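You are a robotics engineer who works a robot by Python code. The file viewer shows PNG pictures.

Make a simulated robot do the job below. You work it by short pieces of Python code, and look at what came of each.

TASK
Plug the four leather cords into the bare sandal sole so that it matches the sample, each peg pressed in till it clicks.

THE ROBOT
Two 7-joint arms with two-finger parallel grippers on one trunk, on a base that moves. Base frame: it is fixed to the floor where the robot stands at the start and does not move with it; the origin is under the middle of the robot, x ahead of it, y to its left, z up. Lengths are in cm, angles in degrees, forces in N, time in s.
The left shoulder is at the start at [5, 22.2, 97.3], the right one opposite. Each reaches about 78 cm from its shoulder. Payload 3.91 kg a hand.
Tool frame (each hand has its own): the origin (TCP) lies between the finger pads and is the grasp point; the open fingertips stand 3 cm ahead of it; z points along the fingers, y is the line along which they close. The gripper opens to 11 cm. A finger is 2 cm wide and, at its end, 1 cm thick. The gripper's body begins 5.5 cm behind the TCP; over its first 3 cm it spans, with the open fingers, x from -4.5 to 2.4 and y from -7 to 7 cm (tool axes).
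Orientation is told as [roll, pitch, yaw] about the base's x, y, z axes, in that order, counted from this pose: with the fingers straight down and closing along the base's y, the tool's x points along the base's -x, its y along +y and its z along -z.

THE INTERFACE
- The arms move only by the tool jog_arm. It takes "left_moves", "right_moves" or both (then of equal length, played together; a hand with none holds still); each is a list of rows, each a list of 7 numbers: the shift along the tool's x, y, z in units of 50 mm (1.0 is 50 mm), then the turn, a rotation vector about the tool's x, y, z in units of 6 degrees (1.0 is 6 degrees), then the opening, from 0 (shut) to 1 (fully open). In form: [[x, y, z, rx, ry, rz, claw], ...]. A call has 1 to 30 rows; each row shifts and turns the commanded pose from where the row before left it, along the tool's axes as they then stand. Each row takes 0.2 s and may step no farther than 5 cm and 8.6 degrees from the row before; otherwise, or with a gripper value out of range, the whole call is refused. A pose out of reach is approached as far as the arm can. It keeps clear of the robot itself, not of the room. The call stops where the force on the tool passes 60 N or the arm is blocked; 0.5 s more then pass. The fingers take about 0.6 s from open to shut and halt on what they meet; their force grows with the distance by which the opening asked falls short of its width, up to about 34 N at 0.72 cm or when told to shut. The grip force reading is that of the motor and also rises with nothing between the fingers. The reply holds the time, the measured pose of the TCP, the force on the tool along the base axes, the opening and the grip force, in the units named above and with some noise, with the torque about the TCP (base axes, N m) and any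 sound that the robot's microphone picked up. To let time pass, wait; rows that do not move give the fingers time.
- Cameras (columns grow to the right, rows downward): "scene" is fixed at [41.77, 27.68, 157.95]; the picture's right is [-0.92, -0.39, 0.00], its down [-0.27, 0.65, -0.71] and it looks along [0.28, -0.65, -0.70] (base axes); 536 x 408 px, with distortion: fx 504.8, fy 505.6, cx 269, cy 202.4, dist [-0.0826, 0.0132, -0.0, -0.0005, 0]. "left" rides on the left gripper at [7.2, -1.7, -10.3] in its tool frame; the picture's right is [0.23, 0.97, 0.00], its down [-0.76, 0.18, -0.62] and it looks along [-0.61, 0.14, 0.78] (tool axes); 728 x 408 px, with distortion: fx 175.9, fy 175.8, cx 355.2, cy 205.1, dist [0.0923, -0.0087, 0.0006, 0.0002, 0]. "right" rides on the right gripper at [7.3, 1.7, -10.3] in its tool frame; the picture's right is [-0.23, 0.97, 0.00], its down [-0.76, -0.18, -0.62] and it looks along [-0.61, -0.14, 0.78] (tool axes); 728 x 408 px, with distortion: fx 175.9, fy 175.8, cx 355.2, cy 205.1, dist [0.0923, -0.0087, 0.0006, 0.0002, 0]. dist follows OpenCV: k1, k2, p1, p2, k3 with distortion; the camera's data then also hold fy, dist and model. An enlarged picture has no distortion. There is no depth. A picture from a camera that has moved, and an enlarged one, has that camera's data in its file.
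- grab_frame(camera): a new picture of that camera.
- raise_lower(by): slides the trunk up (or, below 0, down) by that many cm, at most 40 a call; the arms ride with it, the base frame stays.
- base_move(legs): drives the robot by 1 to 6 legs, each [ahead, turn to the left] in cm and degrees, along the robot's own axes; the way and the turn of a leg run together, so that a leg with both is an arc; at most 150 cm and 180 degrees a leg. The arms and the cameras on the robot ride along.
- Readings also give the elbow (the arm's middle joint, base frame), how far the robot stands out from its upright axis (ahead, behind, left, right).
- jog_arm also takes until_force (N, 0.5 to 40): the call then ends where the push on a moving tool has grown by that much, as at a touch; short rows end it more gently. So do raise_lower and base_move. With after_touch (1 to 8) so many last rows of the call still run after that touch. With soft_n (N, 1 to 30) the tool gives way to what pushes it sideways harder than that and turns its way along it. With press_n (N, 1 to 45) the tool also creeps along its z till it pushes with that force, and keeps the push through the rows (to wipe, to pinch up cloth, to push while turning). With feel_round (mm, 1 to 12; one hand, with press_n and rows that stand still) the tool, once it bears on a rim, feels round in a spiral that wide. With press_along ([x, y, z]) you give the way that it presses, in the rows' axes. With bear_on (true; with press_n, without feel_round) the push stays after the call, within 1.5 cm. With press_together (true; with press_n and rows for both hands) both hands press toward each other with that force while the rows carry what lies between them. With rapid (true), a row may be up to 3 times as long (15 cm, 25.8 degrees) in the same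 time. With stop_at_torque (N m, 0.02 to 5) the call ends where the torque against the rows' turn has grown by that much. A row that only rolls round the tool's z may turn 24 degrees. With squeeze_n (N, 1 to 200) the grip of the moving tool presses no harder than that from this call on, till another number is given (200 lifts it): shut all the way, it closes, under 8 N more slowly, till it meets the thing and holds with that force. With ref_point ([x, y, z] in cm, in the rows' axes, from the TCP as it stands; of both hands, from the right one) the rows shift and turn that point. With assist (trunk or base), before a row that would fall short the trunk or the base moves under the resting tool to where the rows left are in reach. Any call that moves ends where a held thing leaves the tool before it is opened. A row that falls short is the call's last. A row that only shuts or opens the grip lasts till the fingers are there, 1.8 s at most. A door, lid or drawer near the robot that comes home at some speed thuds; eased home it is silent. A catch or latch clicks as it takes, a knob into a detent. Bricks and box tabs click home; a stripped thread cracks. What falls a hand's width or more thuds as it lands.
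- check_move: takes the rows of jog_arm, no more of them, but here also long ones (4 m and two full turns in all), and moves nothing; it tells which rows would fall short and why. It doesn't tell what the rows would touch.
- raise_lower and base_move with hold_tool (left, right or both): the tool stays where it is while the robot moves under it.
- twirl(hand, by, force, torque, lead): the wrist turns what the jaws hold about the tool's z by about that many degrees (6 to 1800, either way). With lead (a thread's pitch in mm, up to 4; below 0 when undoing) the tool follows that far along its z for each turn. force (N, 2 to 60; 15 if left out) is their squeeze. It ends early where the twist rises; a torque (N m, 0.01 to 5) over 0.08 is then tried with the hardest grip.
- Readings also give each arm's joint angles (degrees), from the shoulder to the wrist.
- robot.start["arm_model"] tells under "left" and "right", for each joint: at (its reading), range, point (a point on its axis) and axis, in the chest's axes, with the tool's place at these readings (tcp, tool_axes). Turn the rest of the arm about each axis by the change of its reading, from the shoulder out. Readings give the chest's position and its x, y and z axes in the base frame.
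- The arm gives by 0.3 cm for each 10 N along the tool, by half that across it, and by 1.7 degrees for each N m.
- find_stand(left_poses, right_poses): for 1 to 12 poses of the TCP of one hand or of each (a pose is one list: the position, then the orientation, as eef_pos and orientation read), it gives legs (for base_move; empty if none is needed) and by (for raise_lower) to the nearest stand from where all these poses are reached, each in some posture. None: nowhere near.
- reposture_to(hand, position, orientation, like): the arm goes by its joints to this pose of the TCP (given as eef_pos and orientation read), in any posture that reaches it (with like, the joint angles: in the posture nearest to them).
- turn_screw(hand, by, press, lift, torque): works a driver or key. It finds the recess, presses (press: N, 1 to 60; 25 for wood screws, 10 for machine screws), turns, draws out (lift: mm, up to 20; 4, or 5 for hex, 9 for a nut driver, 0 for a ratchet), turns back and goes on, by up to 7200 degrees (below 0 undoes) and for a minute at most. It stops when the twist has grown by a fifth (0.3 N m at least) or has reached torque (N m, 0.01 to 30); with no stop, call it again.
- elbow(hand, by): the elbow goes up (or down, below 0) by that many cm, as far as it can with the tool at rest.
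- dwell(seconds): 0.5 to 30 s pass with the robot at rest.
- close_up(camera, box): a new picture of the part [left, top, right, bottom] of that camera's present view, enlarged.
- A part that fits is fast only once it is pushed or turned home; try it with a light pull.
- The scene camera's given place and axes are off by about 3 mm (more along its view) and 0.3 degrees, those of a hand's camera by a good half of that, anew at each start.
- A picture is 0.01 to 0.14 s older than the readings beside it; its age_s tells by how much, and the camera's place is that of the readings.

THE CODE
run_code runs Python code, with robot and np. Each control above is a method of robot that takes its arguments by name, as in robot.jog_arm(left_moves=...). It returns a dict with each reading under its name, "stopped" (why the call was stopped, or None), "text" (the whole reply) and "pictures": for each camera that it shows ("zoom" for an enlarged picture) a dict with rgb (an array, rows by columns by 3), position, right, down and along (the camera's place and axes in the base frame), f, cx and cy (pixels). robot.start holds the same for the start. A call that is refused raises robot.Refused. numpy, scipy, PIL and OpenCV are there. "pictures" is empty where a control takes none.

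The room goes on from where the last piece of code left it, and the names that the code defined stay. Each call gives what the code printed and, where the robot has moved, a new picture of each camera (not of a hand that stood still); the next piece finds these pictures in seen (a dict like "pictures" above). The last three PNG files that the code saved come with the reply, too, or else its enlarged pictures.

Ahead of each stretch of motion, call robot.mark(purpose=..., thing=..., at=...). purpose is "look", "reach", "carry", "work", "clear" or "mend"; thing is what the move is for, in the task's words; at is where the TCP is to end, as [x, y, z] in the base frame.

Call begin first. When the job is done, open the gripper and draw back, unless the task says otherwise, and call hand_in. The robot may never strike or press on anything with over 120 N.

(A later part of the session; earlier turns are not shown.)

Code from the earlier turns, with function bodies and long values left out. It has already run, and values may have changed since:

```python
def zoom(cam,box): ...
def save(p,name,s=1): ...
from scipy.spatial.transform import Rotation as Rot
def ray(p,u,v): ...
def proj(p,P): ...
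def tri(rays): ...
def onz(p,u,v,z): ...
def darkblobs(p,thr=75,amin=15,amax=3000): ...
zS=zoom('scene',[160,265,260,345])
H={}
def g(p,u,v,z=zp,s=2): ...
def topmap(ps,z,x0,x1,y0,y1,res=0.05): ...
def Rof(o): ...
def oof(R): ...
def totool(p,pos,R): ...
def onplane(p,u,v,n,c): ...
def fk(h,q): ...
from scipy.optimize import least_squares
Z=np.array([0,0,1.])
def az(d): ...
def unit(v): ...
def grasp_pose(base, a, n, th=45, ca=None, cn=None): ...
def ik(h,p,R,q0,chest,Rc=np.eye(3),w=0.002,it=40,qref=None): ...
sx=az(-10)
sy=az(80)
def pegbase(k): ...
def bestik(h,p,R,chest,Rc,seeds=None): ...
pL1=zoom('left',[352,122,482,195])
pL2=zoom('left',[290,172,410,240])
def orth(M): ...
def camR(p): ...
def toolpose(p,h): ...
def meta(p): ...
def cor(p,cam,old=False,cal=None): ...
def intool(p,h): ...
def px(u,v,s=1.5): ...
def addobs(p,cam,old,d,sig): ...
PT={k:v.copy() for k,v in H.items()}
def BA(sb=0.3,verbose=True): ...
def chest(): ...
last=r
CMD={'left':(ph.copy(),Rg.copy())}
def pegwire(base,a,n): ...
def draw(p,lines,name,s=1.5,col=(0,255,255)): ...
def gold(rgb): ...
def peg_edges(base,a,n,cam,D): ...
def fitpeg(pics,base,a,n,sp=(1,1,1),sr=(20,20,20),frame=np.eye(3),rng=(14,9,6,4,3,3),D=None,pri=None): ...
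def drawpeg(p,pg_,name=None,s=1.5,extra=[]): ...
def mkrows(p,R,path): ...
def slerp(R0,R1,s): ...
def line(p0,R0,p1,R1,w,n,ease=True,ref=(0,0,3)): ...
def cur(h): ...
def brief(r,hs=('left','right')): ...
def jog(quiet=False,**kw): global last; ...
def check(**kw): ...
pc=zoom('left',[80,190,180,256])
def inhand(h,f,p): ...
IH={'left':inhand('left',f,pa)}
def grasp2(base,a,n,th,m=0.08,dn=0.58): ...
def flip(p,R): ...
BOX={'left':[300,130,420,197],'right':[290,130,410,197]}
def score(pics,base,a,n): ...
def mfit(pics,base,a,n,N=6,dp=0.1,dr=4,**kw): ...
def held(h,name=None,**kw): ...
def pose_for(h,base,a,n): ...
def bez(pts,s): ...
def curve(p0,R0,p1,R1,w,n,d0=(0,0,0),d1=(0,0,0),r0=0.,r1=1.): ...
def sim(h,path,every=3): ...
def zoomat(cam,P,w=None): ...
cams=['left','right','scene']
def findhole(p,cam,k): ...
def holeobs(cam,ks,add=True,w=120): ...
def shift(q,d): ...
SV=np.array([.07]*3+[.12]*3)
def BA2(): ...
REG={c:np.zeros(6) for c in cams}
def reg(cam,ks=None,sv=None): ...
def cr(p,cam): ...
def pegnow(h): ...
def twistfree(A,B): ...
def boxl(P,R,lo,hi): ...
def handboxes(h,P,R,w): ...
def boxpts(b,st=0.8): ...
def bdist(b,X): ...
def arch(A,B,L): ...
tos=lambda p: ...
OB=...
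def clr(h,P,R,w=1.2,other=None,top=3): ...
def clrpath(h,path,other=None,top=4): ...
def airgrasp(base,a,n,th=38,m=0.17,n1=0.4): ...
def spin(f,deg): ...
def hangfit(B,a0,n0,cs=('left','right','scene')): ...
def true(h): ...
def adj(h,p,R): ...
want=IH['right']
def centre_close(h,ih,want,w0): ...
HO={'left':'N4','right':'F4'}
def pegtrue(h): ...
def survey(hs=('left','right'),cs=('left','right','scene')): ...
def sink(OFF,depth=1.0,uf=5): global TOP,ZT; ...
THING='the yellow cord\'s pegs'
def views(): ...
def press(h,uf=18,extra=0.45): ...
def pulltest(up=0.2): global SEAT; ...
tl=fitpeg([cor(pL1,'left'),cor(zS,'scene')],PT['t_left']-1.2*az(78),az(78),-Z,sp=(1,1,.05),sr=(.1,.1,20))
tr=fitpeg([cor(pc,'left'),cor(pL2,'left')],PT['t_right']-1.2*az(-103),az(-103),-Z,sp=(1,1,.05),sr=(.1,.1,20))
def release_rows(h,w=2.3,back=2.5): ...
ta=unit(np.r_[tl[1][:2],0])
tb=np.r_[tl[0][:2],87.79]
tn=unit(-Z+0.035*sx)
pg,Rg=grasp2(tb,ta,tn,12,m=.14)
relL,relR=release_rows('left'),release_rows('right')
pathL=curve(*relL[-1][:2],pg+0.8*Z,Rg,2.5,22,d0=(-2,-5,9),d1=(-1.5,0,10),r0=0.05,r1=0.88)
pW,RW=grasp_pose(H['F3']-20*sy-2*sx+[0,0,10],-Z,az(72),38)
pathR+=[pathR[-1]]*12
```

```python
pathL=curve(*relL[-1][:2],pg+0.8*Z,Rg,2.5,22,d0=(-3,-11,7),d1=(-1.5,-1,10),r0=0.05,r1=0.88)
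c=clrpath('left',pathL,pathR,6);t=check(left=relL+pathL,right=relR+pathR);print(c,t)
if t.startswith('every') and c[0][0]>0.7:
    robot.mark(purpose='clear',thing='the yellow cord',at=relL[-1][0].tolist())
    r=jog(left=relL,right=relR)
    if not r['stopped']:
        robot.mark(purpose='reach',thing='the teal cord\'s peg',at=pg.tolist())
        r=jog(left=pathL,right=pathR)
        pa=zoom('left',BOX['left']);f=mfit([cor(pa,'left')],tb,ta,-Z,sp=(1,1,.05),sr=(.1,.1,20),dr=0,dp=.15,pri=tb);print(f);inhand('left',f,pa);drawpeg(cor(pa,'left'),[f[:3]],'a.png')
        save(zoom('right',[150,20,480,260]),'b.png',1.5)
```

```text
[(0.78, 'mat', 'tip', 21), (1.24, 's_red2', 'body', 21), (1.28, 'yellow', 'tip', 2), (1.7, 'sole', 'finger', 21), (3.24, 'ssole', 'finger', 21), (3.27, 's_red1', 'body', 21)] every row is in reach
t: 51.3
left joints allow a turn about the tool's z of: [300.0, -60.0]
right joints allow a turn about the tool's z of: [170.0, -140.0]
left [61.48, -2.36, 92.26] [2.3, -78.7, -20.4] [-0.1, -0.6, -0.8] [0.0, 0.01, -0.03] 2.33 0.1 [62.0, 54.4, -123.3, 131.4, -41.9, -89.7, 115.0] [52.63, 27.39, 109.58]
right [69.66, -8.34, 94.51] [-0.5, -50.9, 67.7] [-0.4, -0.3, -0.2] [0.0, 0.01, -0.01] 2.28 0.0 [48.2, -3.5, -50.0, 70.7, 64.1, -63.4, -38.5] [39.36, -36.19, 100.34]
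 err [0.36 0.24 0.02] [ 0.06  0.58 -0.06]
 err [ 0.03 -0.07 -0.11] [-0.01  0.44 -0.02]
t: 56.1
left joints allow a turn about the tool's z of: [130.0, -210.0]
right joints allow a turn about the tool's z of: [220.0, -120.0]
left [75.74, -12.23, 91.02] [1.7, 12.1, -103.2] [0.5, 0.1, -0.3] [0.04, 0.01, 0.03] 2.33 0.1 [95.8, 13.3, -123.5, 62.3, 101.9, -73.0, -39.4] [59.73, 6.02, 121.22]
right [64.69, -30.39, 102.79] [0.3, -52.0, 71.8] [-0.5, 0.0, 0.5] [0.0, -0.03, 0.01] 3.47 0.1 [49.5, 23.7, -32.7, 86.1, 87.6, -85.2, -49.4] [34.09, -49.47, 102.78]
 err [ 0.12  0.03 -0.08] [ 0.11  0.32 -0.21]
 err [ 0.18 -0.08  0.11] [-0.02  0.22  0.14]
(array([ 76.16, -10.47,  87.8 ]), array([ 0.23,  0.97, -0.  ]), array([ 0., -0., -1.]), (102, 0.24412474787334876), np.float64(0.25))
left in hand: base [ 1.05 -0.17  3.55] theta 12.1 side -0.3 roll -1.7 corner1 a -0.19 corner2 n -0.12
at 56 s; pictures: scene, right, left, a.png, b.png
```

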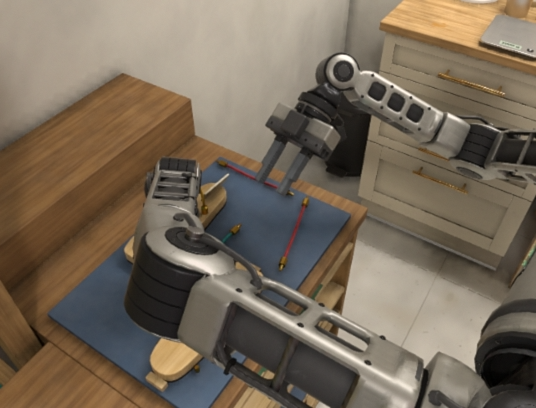

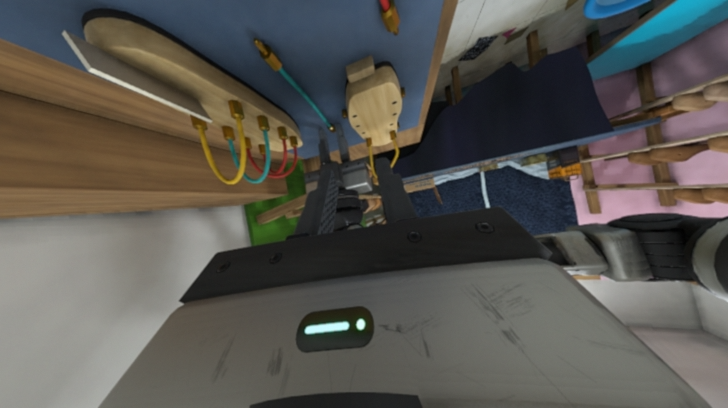

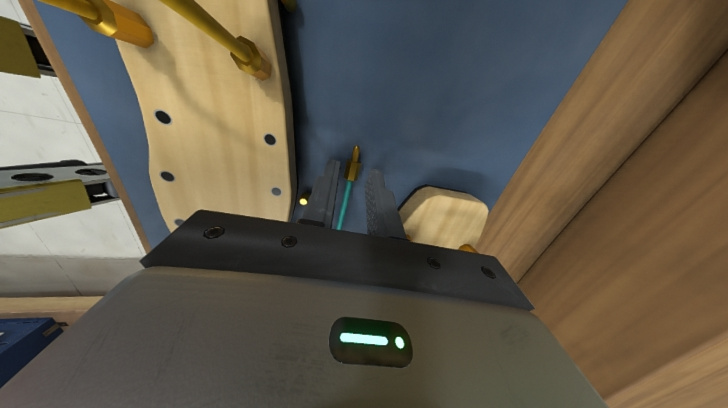

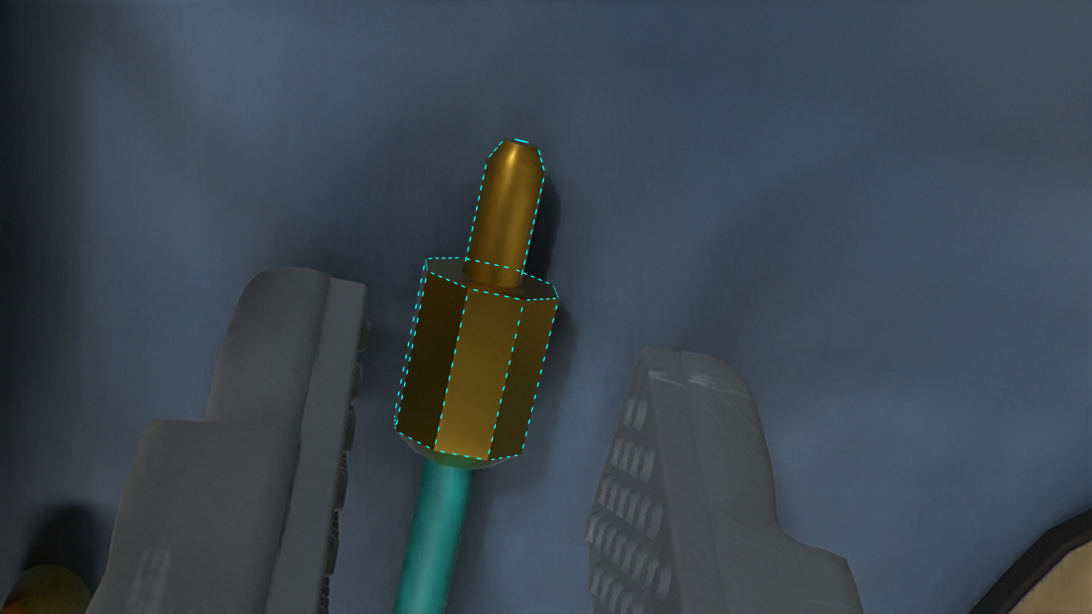

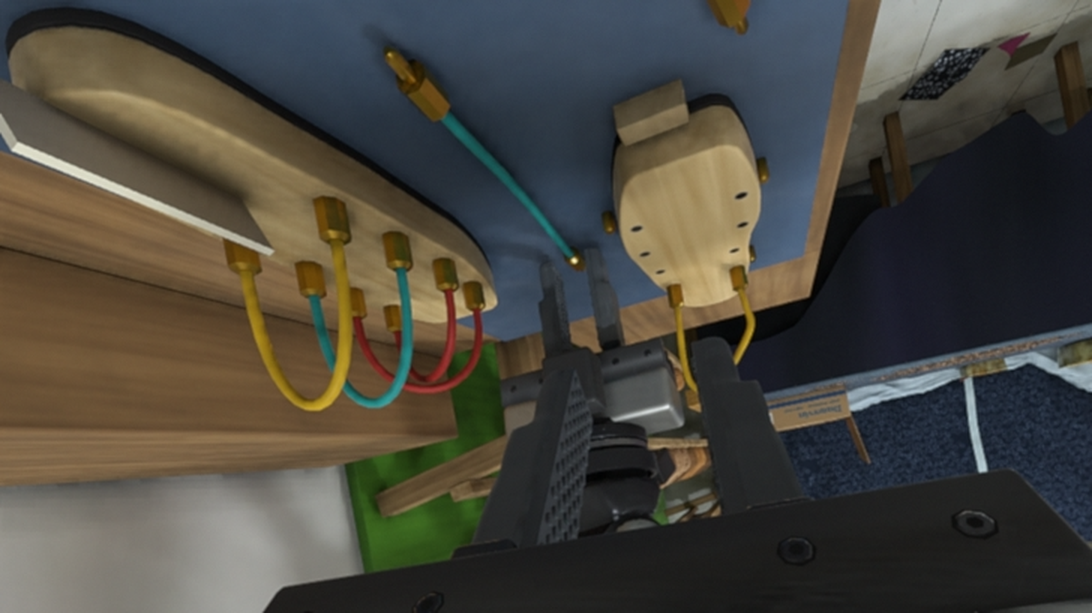

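```python
def matgrab(h,f,n=-Z,th=12,m=0.15,w=2.4):
    REG[h]=np.zeros(6);a=unit(np.r_[f[1][:2],0]);pg,Rg=grasp2(f[0],a,unit(n-(n@a)*a),th,m=m);p1,R1=adj(h,pg,Rg)
    r=jog(**{h:[(p1+d*Z,R1,w) for d in(0.4,0.18,0.07,0.0,-0.06,-0.12,-0.18,-0.18)]},until_force=2.5)
    p0,R0_=CMD[h]
    if not r['stopped']: print('no touch')
    r=jog(**{h:[(p0,R0_,1.8),(p0,R0_,1.3),(p0,R0_,0)]})
    IH[h]=(Rg.T@(f[0]-pg),Rg.T@a,Rg.T@unit(n-(n@a)*a));IH[h]=held(h,'a.png',rng=(14,9,6,4,3,3),N=10);return r
r=matgrab('left',f,tn)
pA,RA=pose_for('left',H['N3']-0.5*sy+[0,0,9],-Z-0.27*az(-5),az(-8))
pathL=curve(*CMD['left'],pA,RA,0,22,d0=(-1.5,-2,17),d1=(2,-5,5),r0=0.15,r1=0.92)
print(check(left=pathL),clrpath('left',pathL,CMD['right'],5));sim('left',pathL)
for p,R,w in pathL[1::3]: print(p+R@IH['left'][0],-R@IH['left'][1])
```

```text
STOPPED stopped in row 7 (left hand): the force on the tool changed by as much as was asked; the commanded pose now lies on the row's line, as far along as the tool got
t: 58.0
left joints allow a turn about the tool's z of: [130.0, -210.0]
stopped in row 7 (left hand): the force on the tool changed by as much as was asked; the commanded pose now lies on the row's line, as far along as the tool got
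left [75.68, -12.25, 90.36] [2.0, 12.3, -102.5] [1.2, -0.3, 0.3] [0.0, -0.01, 0.01] 2.33 0.1 [95.2, 13.3, -123.8, 62.8, 101.0, -72.3, -38.0] [59.95, 5.97, 120.78]
 err [ 0.06 -0.12  0.08] [ 0.41  0.28 -0.04]
t: 58.9
left_mean force: [-0.21, 0.08, 0.11]
right_mean force: [0.14, 0.07, 0.09]
left joints allow a turn about the tool's z of: [130.0, -210.0]
left [75.71, -12.21, 90.34] [2.0, 12.3, -102.5] [1.1, 0.1, 0.1] [0.0, -0.02, 0.01] 1.06 33.8 [95.0, 13.1, -123.7, 62.2, 101.0, -72.4, -38.3] [59.62, 5.84, 120.88]
 err [0.2  0.22 0.09] [0.11 0.03 0.1 ]
((74, 0.2156293843554676), np.float64(0.16))
left in hand: base [ 1.08 -0.01  2.83] theta 12.1 side 0.1 roll -0.3 corner1 a -0.08 corner2 n 0.59
every row is in reach [(1.24, 'mat', 'tip', 0), (1.45, 's_red2', 'body', 0), (2.27, 'sole', 'finger', 0), (2.51, 'yellow', 'tip', 21), (3.2, 's_red1', 'body', 0)]
2 [ 75.1 -12.8  94.7] [ 100.   14. -122.   67.  103.  -76.  -37.] 0.0 [ 60.   7. 123.]
5 [ 73.7 -12.9  99.5] [ 108.   22. -121.   81.  101.  -71.  -20.] 0.0 [ 59.  11. 127.]
8 [ 71.6 -12.6 103.1] [ 116.   30. -122.   98.   93.  -62.    7.] 0.0 [ 58.  15. 130.]
11 [ 68.9 -11.8 104.7] [ 122.   36. -125.  116.   73.  -57.   46.] 0.0 [ 56.  19. 132.]
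14 [ 66.4 -10.8 104.4] [ 119.   38. -125.  130.   47.  -67.   86.] 0.0 [ 56.  20. 130.]
17 [ 64.5  -9.5 103. ] [ 110.   35. -125.  137.   29.  -86.  114.] 0.0 [ 58.  18. 127.]
20 [ 63.4  -8.3 101.4] [ 103.   33. -127.  138.   20.  -97.  127.] 0.0 [ 59.  16. 124.]
21 [ 63.3  -7.9 101. ] [ 102.   33. -128.  139.   19.  -98.  128.] 0.0 [ 59.  16. 124.]
[ 75.77 -11.02  90.55] [-0.23 -0.97 -0.  ]
[ 74.72 -11.49  95.32] [-0.13 -0.99  0.07]
[ 72.89 -11.75  99.3 ] [ 0.08 -0.96  0.27]
[ 70.61 -11.67 101.54] [ 0.27 -0.81  0.52]
[ 68.38 -11.16 101.93] [ 0.36 -0.55  0.75]
[ 66.67 -10.21 100.99] [ 0.34 -0.26  0.9 ]
[65.66 -9.05 99.56] [ 0.27 -0.04  0.96]
at 59 s; pictures: scene, left, a.png
```

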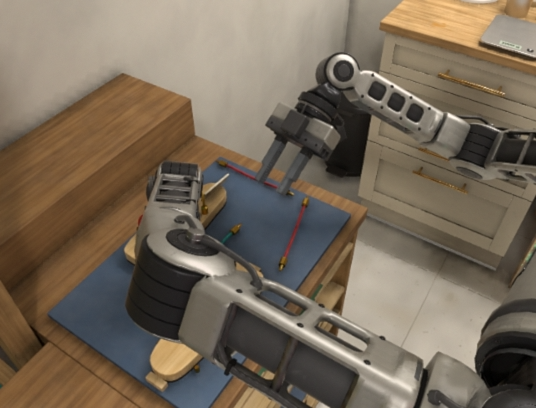

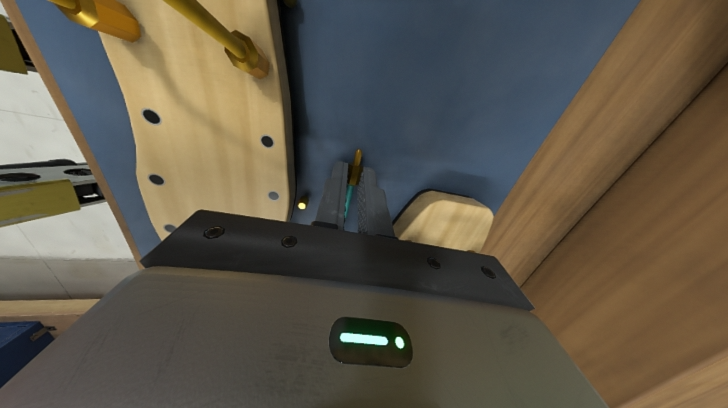

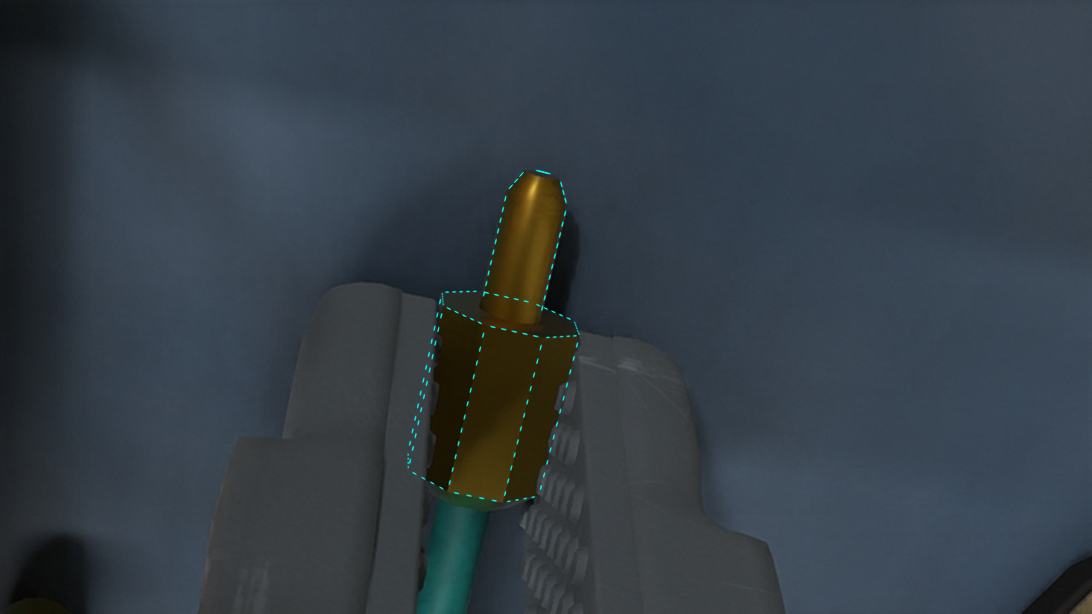

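```python
THING='the teal cord\'s pegs'
pA,RA=pose_for('left',H['N3']-1.0*sy+[0,0,9],-Z-0.25*az(3),az(-10))
pathL=curve(*CMD['left'],pA,RA,0,20,d0=(-1.5,-2,17),d1=(2,-5,5),r0=0.15,r1=0.92)
t=check(left=pathL);print(t)
if t.startswith('every'):
    robot.mark(purpose='carry',thing='the teal cord',at=pA.tolist())
    r=jog(left=pathL);ih=held('left','a.png')
```

```text
every row is in reach
Traceback (most recent call last):
  File "code51", line 8, in <module>
    r=jog(left=pathL);ih=held('left','a.png')
  File "code20", line 27, in jog
    r=robot.jog_arm(**args,**kw);last=r
Refused: row 10 steps farther than a row can; nothing moved
at 59 s; pictures: scene
```

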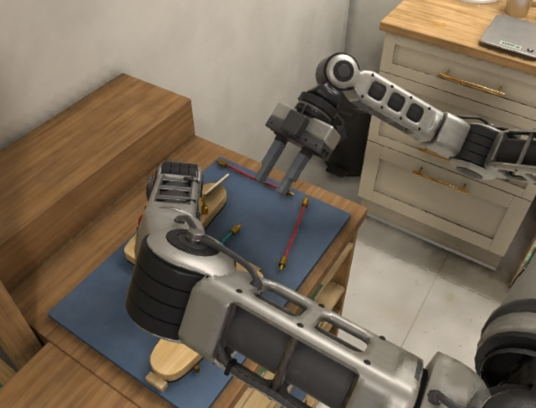

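```python
pathL=curve(*CMD['left'],pA,RA,0,23,d0=(-1.5,-2,17),d1=(2,-5,5),r0=0.15,r1=0.92)
robot.mark(purpose='carry',thing='the teal cord',at=pA.tolist())
r=jog(left=pathL);ih=held('left','a.png')
```

```text
t: 63.8
left joints allow a turn about the tool's z of: [320.0, -140.0]
left [63.14, -8.2, 101.2] [-7.7, -64.0, -2.8] [-0.5, 0.0, -0.9] [-0.01, 0.04, -0.03] 1.05 33.8 [97.8, 36.9, -124.3, 139.3, 13.0, -97.1, 124.4] [58.84, 18.4, 121.32]
 err [-0.    0.09  0.05] [-0.19  0.2  -0.05]
((67, 0.2143141288462816), np.float64(0.195))
left in hand: base [ 1.1  -0.01  2.84] theta 11.7 side 0.1 roll -0.7 corner1 a -0.09 corner2 n 0.58
at 64 s; pictures: scene, left, a.png
```

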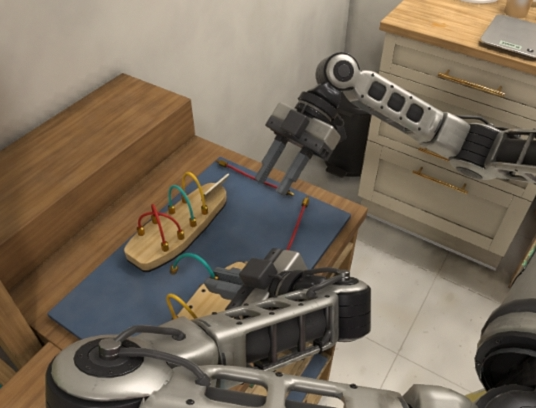

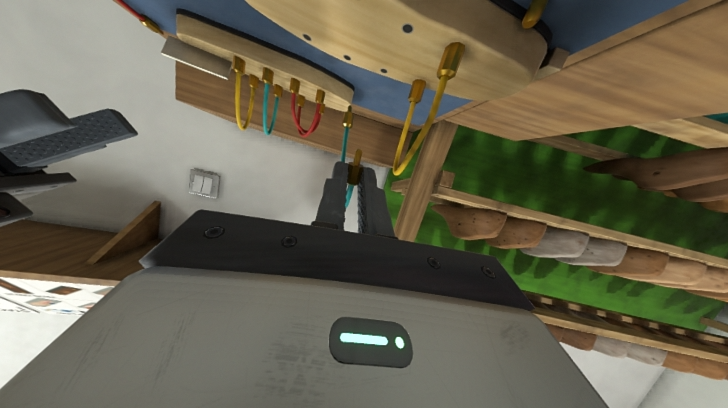

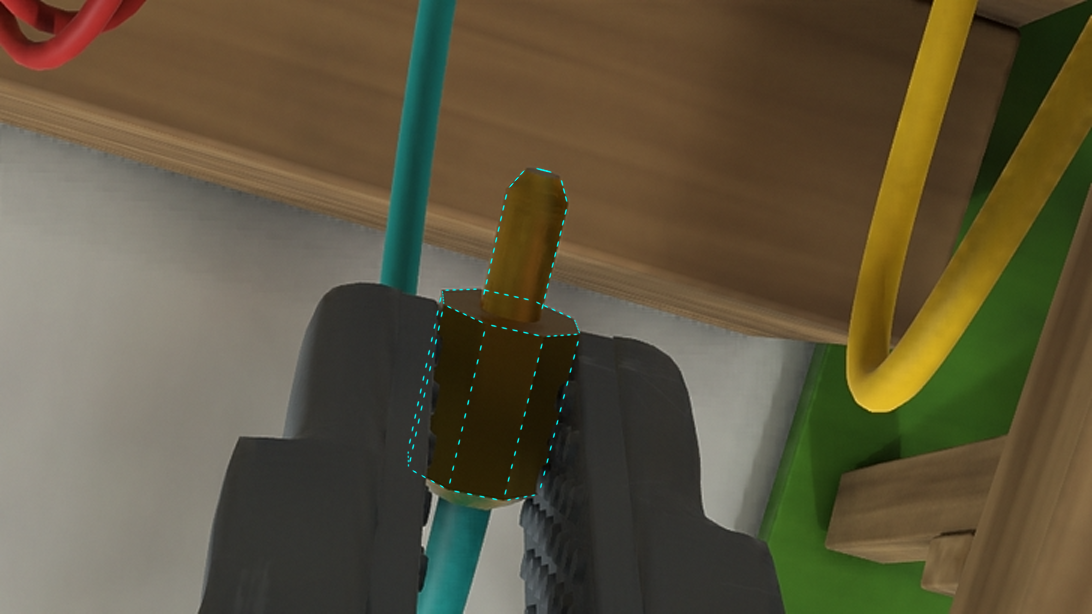

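```python
IH['left']=ih
FREE=['N1','N2','N3','F1','F2','F3']
for c in cams: holeobs(c,FREE,add=False,w=120 if c!='left' else 170)
reg('left',FREE);reg('right',FREE)
B,e=tri([ray(cr(seen['left'],'left'),348,119),ray(cr(seen['scene'],'scene'),174,269)]);print(B,e)
fB=hangfit(B,unit(-Z+.4*sx),az(75))
A=pegnow('left');v=twistfree(A,fB)@np.cross(A[2],A[1]);print('twist-free n',np.degrees(np.arctan2(v[1],v[0])))
for d in(0,-45):
    g_=airgrasp(fB[0],fB[1],spin(fB,d),th=39);print(clr('right',*g_,2.8,CMD['left']),ik('right',*g_,last['right_joint angles'],*chest()))
```

```text
left {'N3': [-0.1, 0.09], 'F2': [-0.21, -0.01], 'F3': [-0.14, -0.02]}
right {'N1': [-0.11, -0.17], 'N2': [-0.02, -0.21], 'N3': [0.05, -0.27], 'F1': [-0.17, -0.29], 'F2': [-0.09, -0.34], 'F3': [-0.01, -0.38]}
scene {'F2': [-0.11, 0.03], 'F3': [-0.04, 0.01]}
left reg [ 0.06 -0.12 -0.02 -0.14 -0.12  0.33] ['N3', 'F2', 'F3'] 2.9
right reg [ 0.14 -0.02  0.07  0.02 -0.22  0.29] ['N1', 'N2', 'N3', 'F1', 'F2', 'F3'] 2.5
[ 74.94 -11.76  93.62] [0.05359181211438406, 0.05359181211439122]
(array([ 75.13, -11.6 ,  93.14]), array([ 0.45, -0.13, -0.88]), array([ 0.22,  0.97, -0.04]), (134, 0.7181759243901), np.float64(0.049)) n az 77.27504427888063
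twist-free n 74.76134210777361
[(2.83, 'other', 'bump'), (2.88, 'sole', 'tip'), (4.32, 'yellow', 'tip')] (array([ 49.66,  -0.64, -48.31,  69.35,  62.3 , -56.58, -67.46]), np.float64(0.00020992108113776953), array([ 39.55, -37.8 , 101.11]))
[(0.0, 'other', 'bump'), (0.46, 'sole', 'cam'), (2.16, 'mat', 'cam')] (array([ 25.32,  -7.78, -42.72,  86.05,   2.66, -38.64, -12.51]), np.float64(0.000205106159182437), array([ 31.45, -31.44,  93.49]))
at 65 s; pictures: a.png, b.png, c.png
```

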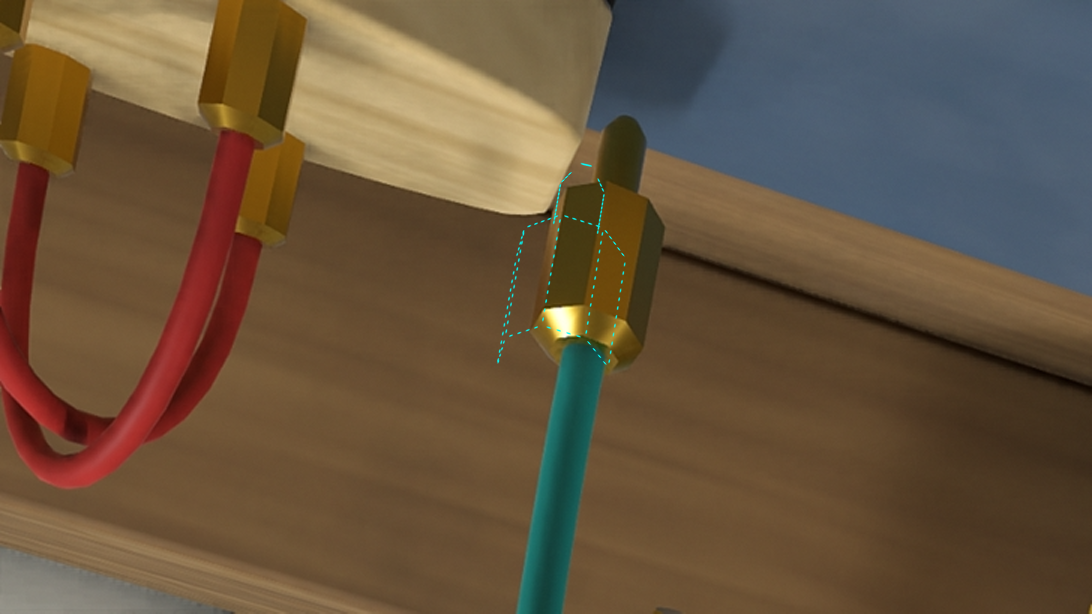

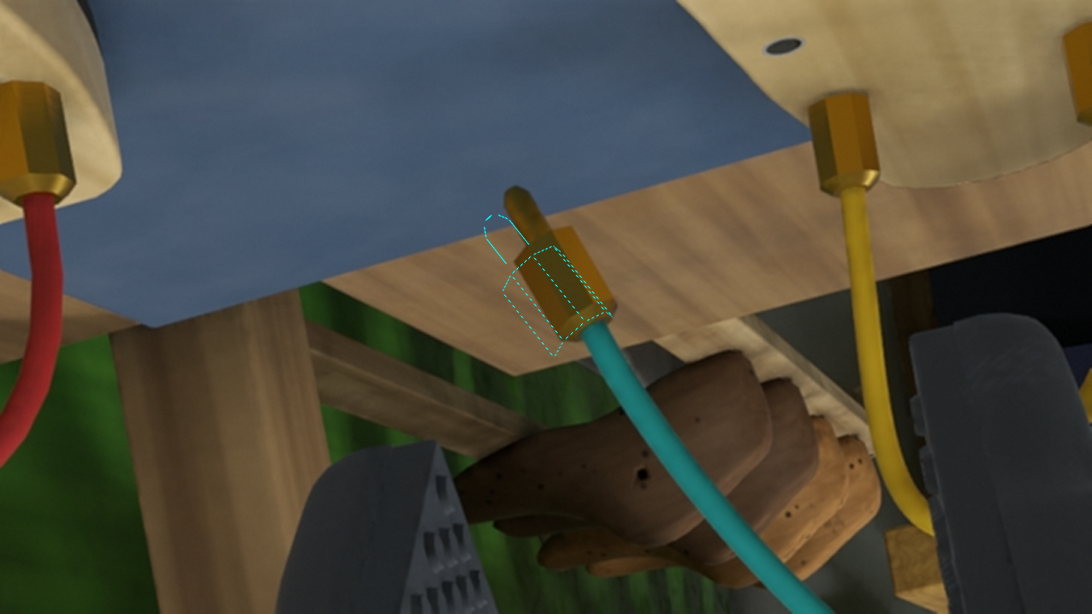

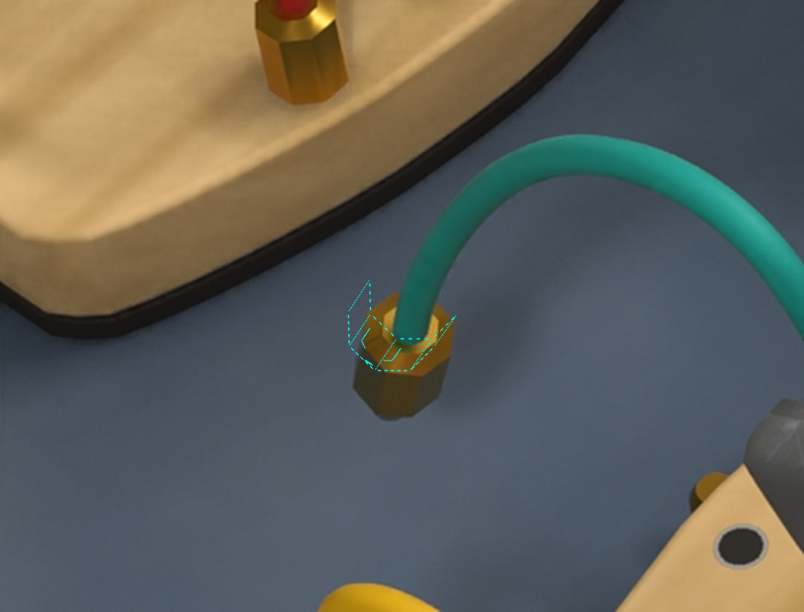

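```python
def regall(ks,cs=('left','right','scene'),move=True):
    ob=[]
    for cam in cs:
        for grp in ([k for k in ks if k[0]=='N'],[k for k in ks if k[0]=='F']):
            if not grp: continue
            p=zoomat(cam,np.mean([H[k] for k in grp],0),{'left':170,'right':130,'scene':90}[cam])
            for k in grp:
                uv=findhole(p,cam,k)
                if uv is not None: ob.append((cor(meta(p),cam),cam,k,uv))
    c0=np.mean(list(H.values()),0);sv={'left':SV*1.3,'right':SV*1.3,'scene':np.array([.02]*3+[.005]*3)}
    mv=lambda P,x:Rot.from_euler('z',x[2],degrees=True).apply(P-c0)+c0+[x[0],x[1],0]
    def res(x):
        D={c:x[3+6*i:9+6*i] for i,c in enumerate(cs)}
        return np.concatenate([x[:3]/(np.array([.3,.3,2]) if move else 1e-3)]+[D[c]/sv[c] for c in cs]+[proj(shift(q,D[c]),mv(H[k],x))-uv for q,c,k,uv in ob])
    s=least_squares(res,np.zeros(3+6*len(cs)),loss='soft_l1',f_scale=2)
    for k in H: H[k]=mv(H[k],s.x)
    OB['sole']=(mv(OB['sole'][0],s.x),0)
    for i,c in enumerate(cs): REG[c]=s.x[3+6*i:9+6*i]
    print('sole moved',s.x[:3],REG,[(c[0],k) for _,c,k,_ in ob],np.abs(s.fun[3+6*len(cs):]).max() if ob else None)
regall(FREE)
def fit2(ps,tips,ends,n0):
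    T,e=tri([ray(p,*px(*uv)) for p,uv in zip(ps,tips) if uv]);E,e2=tri([ray(p,*px(*uv)) for p,uv in zip(ps,ends) if uv]);a=unit(T-E);print(T,e,np.linalg.norm(T-E));best=None
    for s_ in(-15,0,15):
        f=mfit(ps,T-1.2*a,a,Rot.from_rotvec(-a*np.radians(s_)).apply(n0),N=4,dp=.04,dr=2,rng=(9,6,4,3,3))
        if best is None or f[4]>best[4]: best=f
    for p,n in zip(ps,'abc'): drawpeg(p,[best[:3]],n+'.png')
    print(best,'n az',np.degrees(np.arctan2(best[2][1],best[2][0])));return best
ps=[cr(zoomat(c,B),c) for c in cams]
fB=fit2(ps,[(625,117),(514,187),None],[(584,348),(594,325),(410,330)],az(75))
```

```text
sole moved [-0.06  0.1  -1.2 ] {'left': array([ 0.01,  0.03,  0.03,  0.01, -0.03,  0.02]), 'right': array([-0.03,  0.03,  0.08,  0.12,  0.01,  0.08]), 'scene': array([ 0., -0.,  0., -0., -0., -0.])} [('l', 'N3'), ('l', 'F2'), ('l', 'F3'), ('r', 'N1'), ('r', 'N2'), ('r', 'N3'), ('r', 'F1'), ('r', 'F2'), ('r', 'F3'), ('s', 'F2')] 0.2991153869990626
[ 75.18 -11.36  91.51] [0.0075578221528095095, 0.00755782215277545] 2.8634075393251592
(array([ 74.88, -11.22,  92.67]), array([ 0.33, -0.1 , -0.94]), array([0.34, 0.94, 0.02]), (254, 0.24156455751960837), np.float64(0.233)) n az 69.85350379014453
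at 65 s; pictures: a.png, b.png, c.png
```

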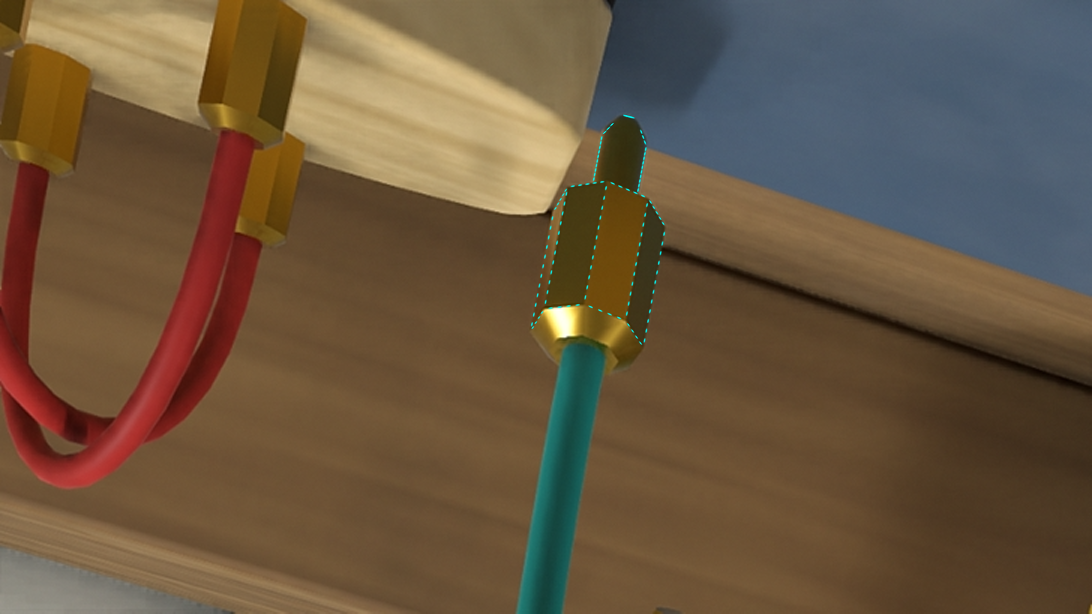

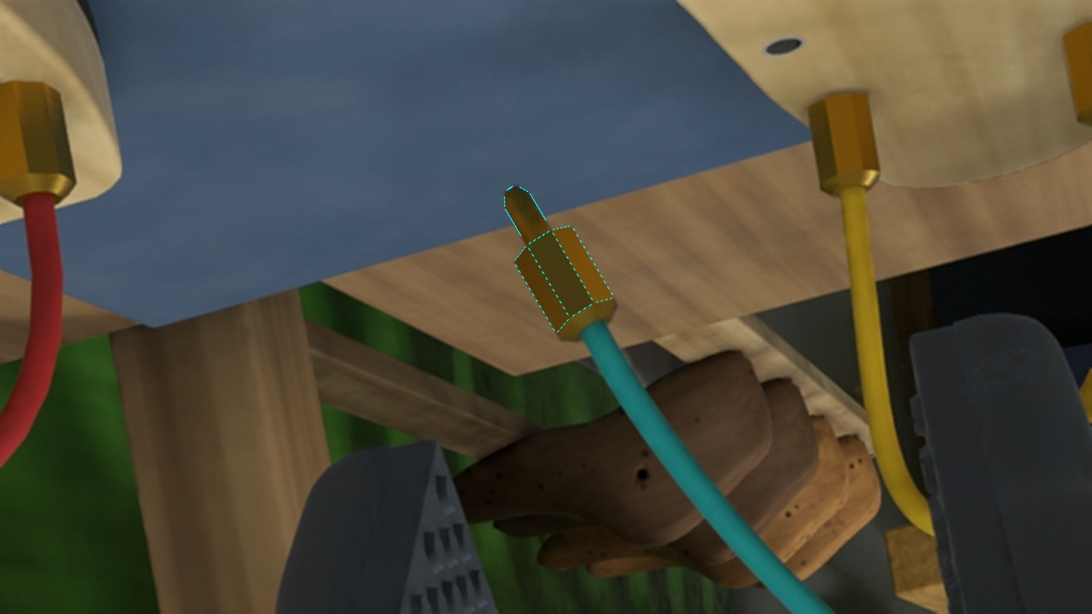

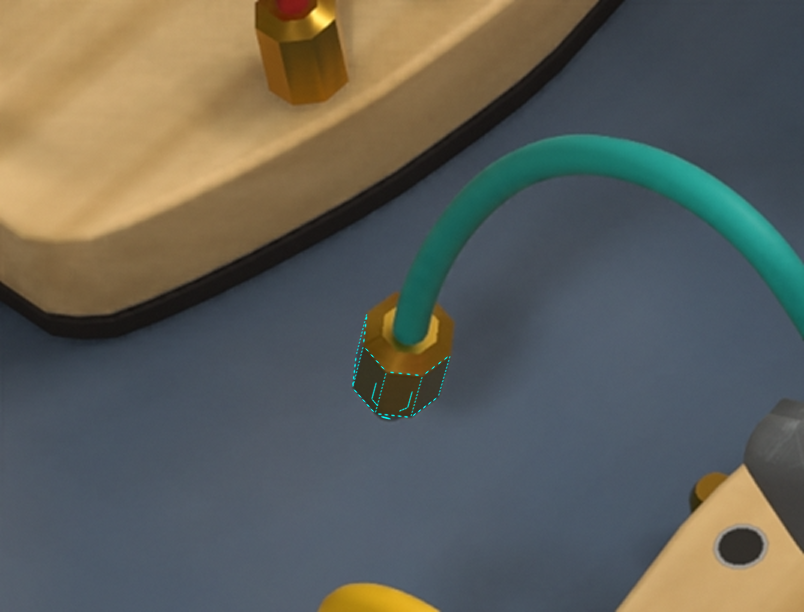

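```python
def airreach(h,fB,drift,th=39,n=14,w=3.0,d0=(0,0,0),back=5,go=True):
    global want
    o='left' if h=='right' else 'right';b=fB[0]+drift
    g_=airgrasp(b,fB[1],fB[2],th=th,m=0.2,n1=0.45)
    path=curve(*CMD[h],*adj(h,*g_),w,n,d0=d0,d1=-back*unit(g_[1][:,2]+fB[2]),r1=0.8)
    c=clrpath(h,path,CMD[o]);t=check(**{h:path});print(c,t)
    if not(go and t.startswith('every') and c[0][0]>0.8): return None
    robot.mark(purpose='reach',thing=THING,at=g_[0].tolist())
    r=jog(**{h:path})
    want=IH[h]=(g_[1].T@(b-g_[0]),g_[1].T@fB[1],g_[1].T@fB[2])
    return findheld(h)
def findheld(h):
    p=zoom(h,BOX[h]);P,R=toolpose(p,h);b,a,n=IH[h];q=[cor(p,h)];best=None
    for da in(-.4,-.2,0,.2,.4):
        for dy in(-.4,-.2,0,.2,.4):
            try: f=fitpeg(q,P+R@(b+da*a+[0,dy,0]),R@a,R@n,rng=(14,9,6,4,3),sr=(4,4,4),sp=(.4,.4,.4))
            except Exception: continue
            s=score(q,*f[:3])
            if best is None or s>best[0]: best=(s,f)
    f=mfit(q,*best[1][:3],N=4,dp=.03,dr=1,rng=(6,4,3,3));print(f[3:]);drawpeg(q[0],[f[:3]],'a.png')
    return inhand(h,f,p)+(f[4],)
ih=airreach('right',fB,np.array([-.15,.2,-.3]))
if ih is not None and ih[3]>0.17:
    r=centre_close('right',ih,want,3.0);ih=held('right','b.png',rng=(20,14,9,6,4,3))
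```

```text
[(1.99, 'other', 'body', 13), (2.02, 'sole', 'tip', 13), (3.35, 'yellow', 'tip', 13), (4.25, 'mat', 'tip', 13)] every row is in reach
t: 68.3
right joints allow a turn about the tool's z of: [160.0, -120.0]
right [73.34, -11.92, 94.98] [-30.4, -47.8, 93.1] [-1.1, 0.4, -0.5] [0.03, -0.02, 0.01] 2.96 0.1 [47.9, -1.2, -48.0, 70.3, 59.6, -55.5, -55.4] [38.98, -37.24, 100.54]
 err [ 0.03 -0.07  0.05] [-0.03  0.33  0.32]
((109, 0.23955189876081628), np.float64(0.279))
right in hand: base [ 1.36 -0.36  2.45] theta 39.4 side -0.2 roll -0.0 corner1 a 0.05 corner2 n 1.9
t: 69.7
left_mean force: [-0.09, 0.04, -0.25]
right_mean force: [-0.33, -0.02, -0.05]
right joints allow a turn about the tool's z of: [160.0, -120.0]
right [73.48, -12.11, 95.48] [-31.1, -48.2, 93.6] [-0.1, -0.1, 0.1] [-0.01, -0.02, -0.01] 1.11 34.1 [48.1, -0.9, -47.7, 70.7, 59.9, -55.6, -55.6] [39.22, -37.3, 100.53]
 err [ 0.02 -0.01  0.21] [-0.08  0.17  0.15]
((92, 0.2396064386023512), np.float64(0.221))
right in hand: base [1.56 0.03 2.84] theta 39.3 side 0.0 roll 0.2 corner1 a -0.35 corner2 n 1.73
at 70 s; pictures: scene, right, a.png, b.png
```

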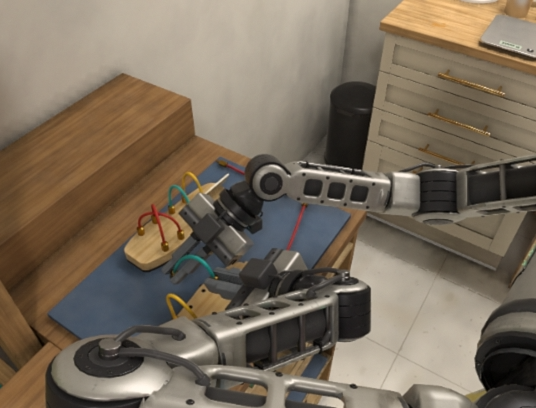

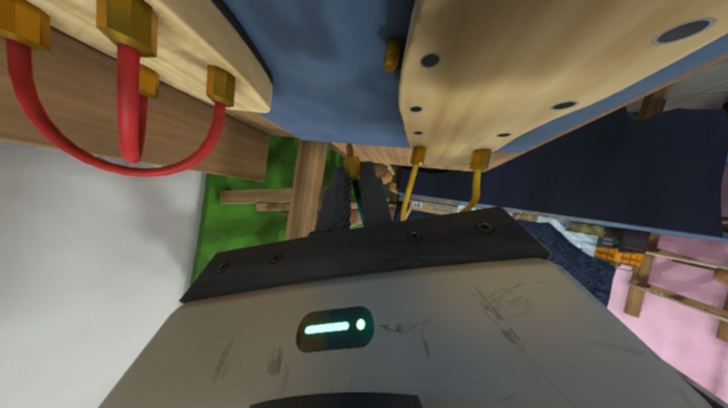

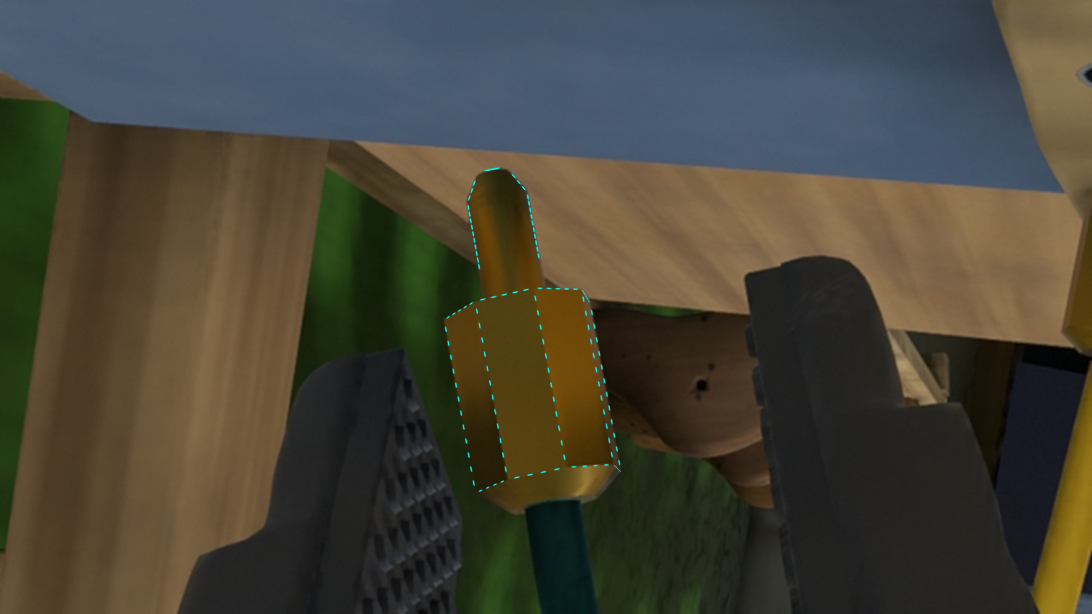

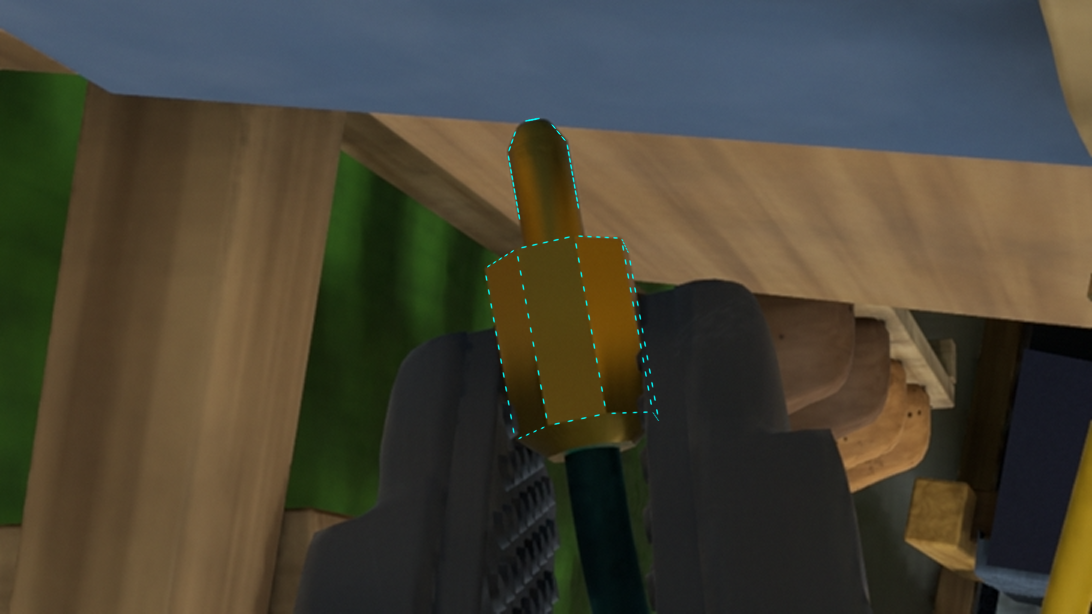

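```python
IH['right']=ih
OB['yellow']=arch(H['N4'],H['F4'],16.6)
AZ={'left':-10,'right':77};HO={'left':'N3','right':'F3'}
def tohover(dL0=(-1.5,0,-2),dL1=(-.5,0,1.5),dR0=(0,0,0),dR1=(2.5,-1.2,0.8),go=True,hz=1.65):
    REG['left']=np.zeros(6)
    gl=pose_for('left',H[HO['left']]+hz*Z,-Z,az(AZ['left']));gr=pose_for('right',H[HO['right']]+hz*Z,-Z,az(AZ['right']))
    pathL=curve(*CMD['left'],*adj('left',*gl),0,11,d0=dL0,d1=dL1);pathL+=[pathL[-1]]*1
    pathR=curve(*CMD['right'],*adj('right',*gr),0,12,d0=dR0,d1=dR1,r1=0.7)
    c=clrpath('right',pathR,pathL);c2=clrpath('left',pathL);t=check(left=pathL,right=pathR);print(t,c,c2)
    if go and min(c[0][0],c2[0][0])>0.7 and t.startswith('every'):
        robot.mark(purpose='carry',thing=THING,at=gl[0].tolist())
        return jog(left=pathL,right=pathR)
def look(ks):
    for h in HO: IH[h]=held(h)
    reg('right',ks);REG['left']=np.zeros(6);o=survey()
    ex=[(H[k],H[k]+.4*Z) for k in HO.values()]
    for key,n in ((('right','right'),'a'),(('left','right'),'b'),(('right','left'),'c')):
        if key in o: drawpeg(o[key][0],[pegtrue(key[0])],n+'.png',1.5,ex)
    return o
r=tohover()
if r: o=look(FREE)
```

```text
every row is in reach [(1.65, 'yellow', 'tip', 11), (1.66, 'sole', 'tip', 11), (2.23, 'other', 'body', 0), (4.19, 's_red1', 'body', 5)] [(1.45, 'yellow', 'tip', 10), (1.66, 'sole', 'tip', 10), (4.22, 'mat', 'tip', 10), (16.4, 's_red2', 'tip', 10)]
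t: 72.4
left joints allow a turn about the tool's z of: [310.0, -110.0]
right joints allow a turn about the tool's z of: [230.0, -120.0]
left [62.85, -7.32, 92.93] [0.6, -78.4, -9.9] [-0.8, 0.4, 0.2] [-0.01, -0.02, -0.03] 1.05 34.2 [72.9, 34.0, -127.8, 125.9, -20.6, -107.5, 122.0] [57.9, 17.36, 110.56]
right [70.47, -9.98, 94.49] [-0.5, -50.8, 77.1] [0.4, -0.6, 0.3] [-0.01, 0.01, 0.02] 1.11 33.9 [52.0, -5.6, -46.2, 59.8, 72.7, -69.7, -55.0] [40.81, -35.23, 102.47]
 err [-0.11  0.03 -0.07] [ 0.04  0.12 -0.1 ]
 err [ 0.28 -0.11  0.28] [ 0.09 -0.    0.22]
((83, 0.3952336899422756), np.float64(0.174))
left in hand: base [ 1.13 -0.03  2.77] theta 11.7 side 0.3 roll -1.5 corner1 a -0.11 corner2 n 0.65
((98, 0.2462350810348182), np.float64(0.264))
right in hand: base [1.55 0.03 2.86] theta 39.1 side -0.2 roll 0.5 corner1 a -0.36 corner2 n 1.7
right reg [-0.16  0.02 -0.01 -0.01 -0.01  0.1 ] ['N2', 'F2'] 0.1
left N3 kin [-0.18 -0.1   0.3 ] [0.12 0.37]
    left [-0.16 -0.09  0.3 ] [0.04 0.36] ((83, 0.2616325158599681), np.float64(0.176))
    right [ 0.05 -0.07  0.41] [0.22 0.63] ((63, 0.19500553366617196), np.float64(0.146))
    scene [-0.2  -0.23  0.36] [0.01 1.  ] ((18, 0.29741494458338924), np.float64(0.031))
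right F3 kin [ 0.15 -0.07  0.4 ] [ 0.35 -0.17]
    left [ 0.1  -0.06  0.33] [ 1.38 -0.43] ((59, 0.5656062915460376), np.float64(0.099))
    right [ 0.15 -0.06  0.4 ] [ 0.3  -0.29] ((94, 0.24287730762200666), np.float64(0.248))
    scene [0.24 0.14 0.38] [0.93 3.01] ((19, 0.4568431843781529), np.float64(0.024))
at 72 s; pictures: scene, right, left, a.png, b.png, c.png
```

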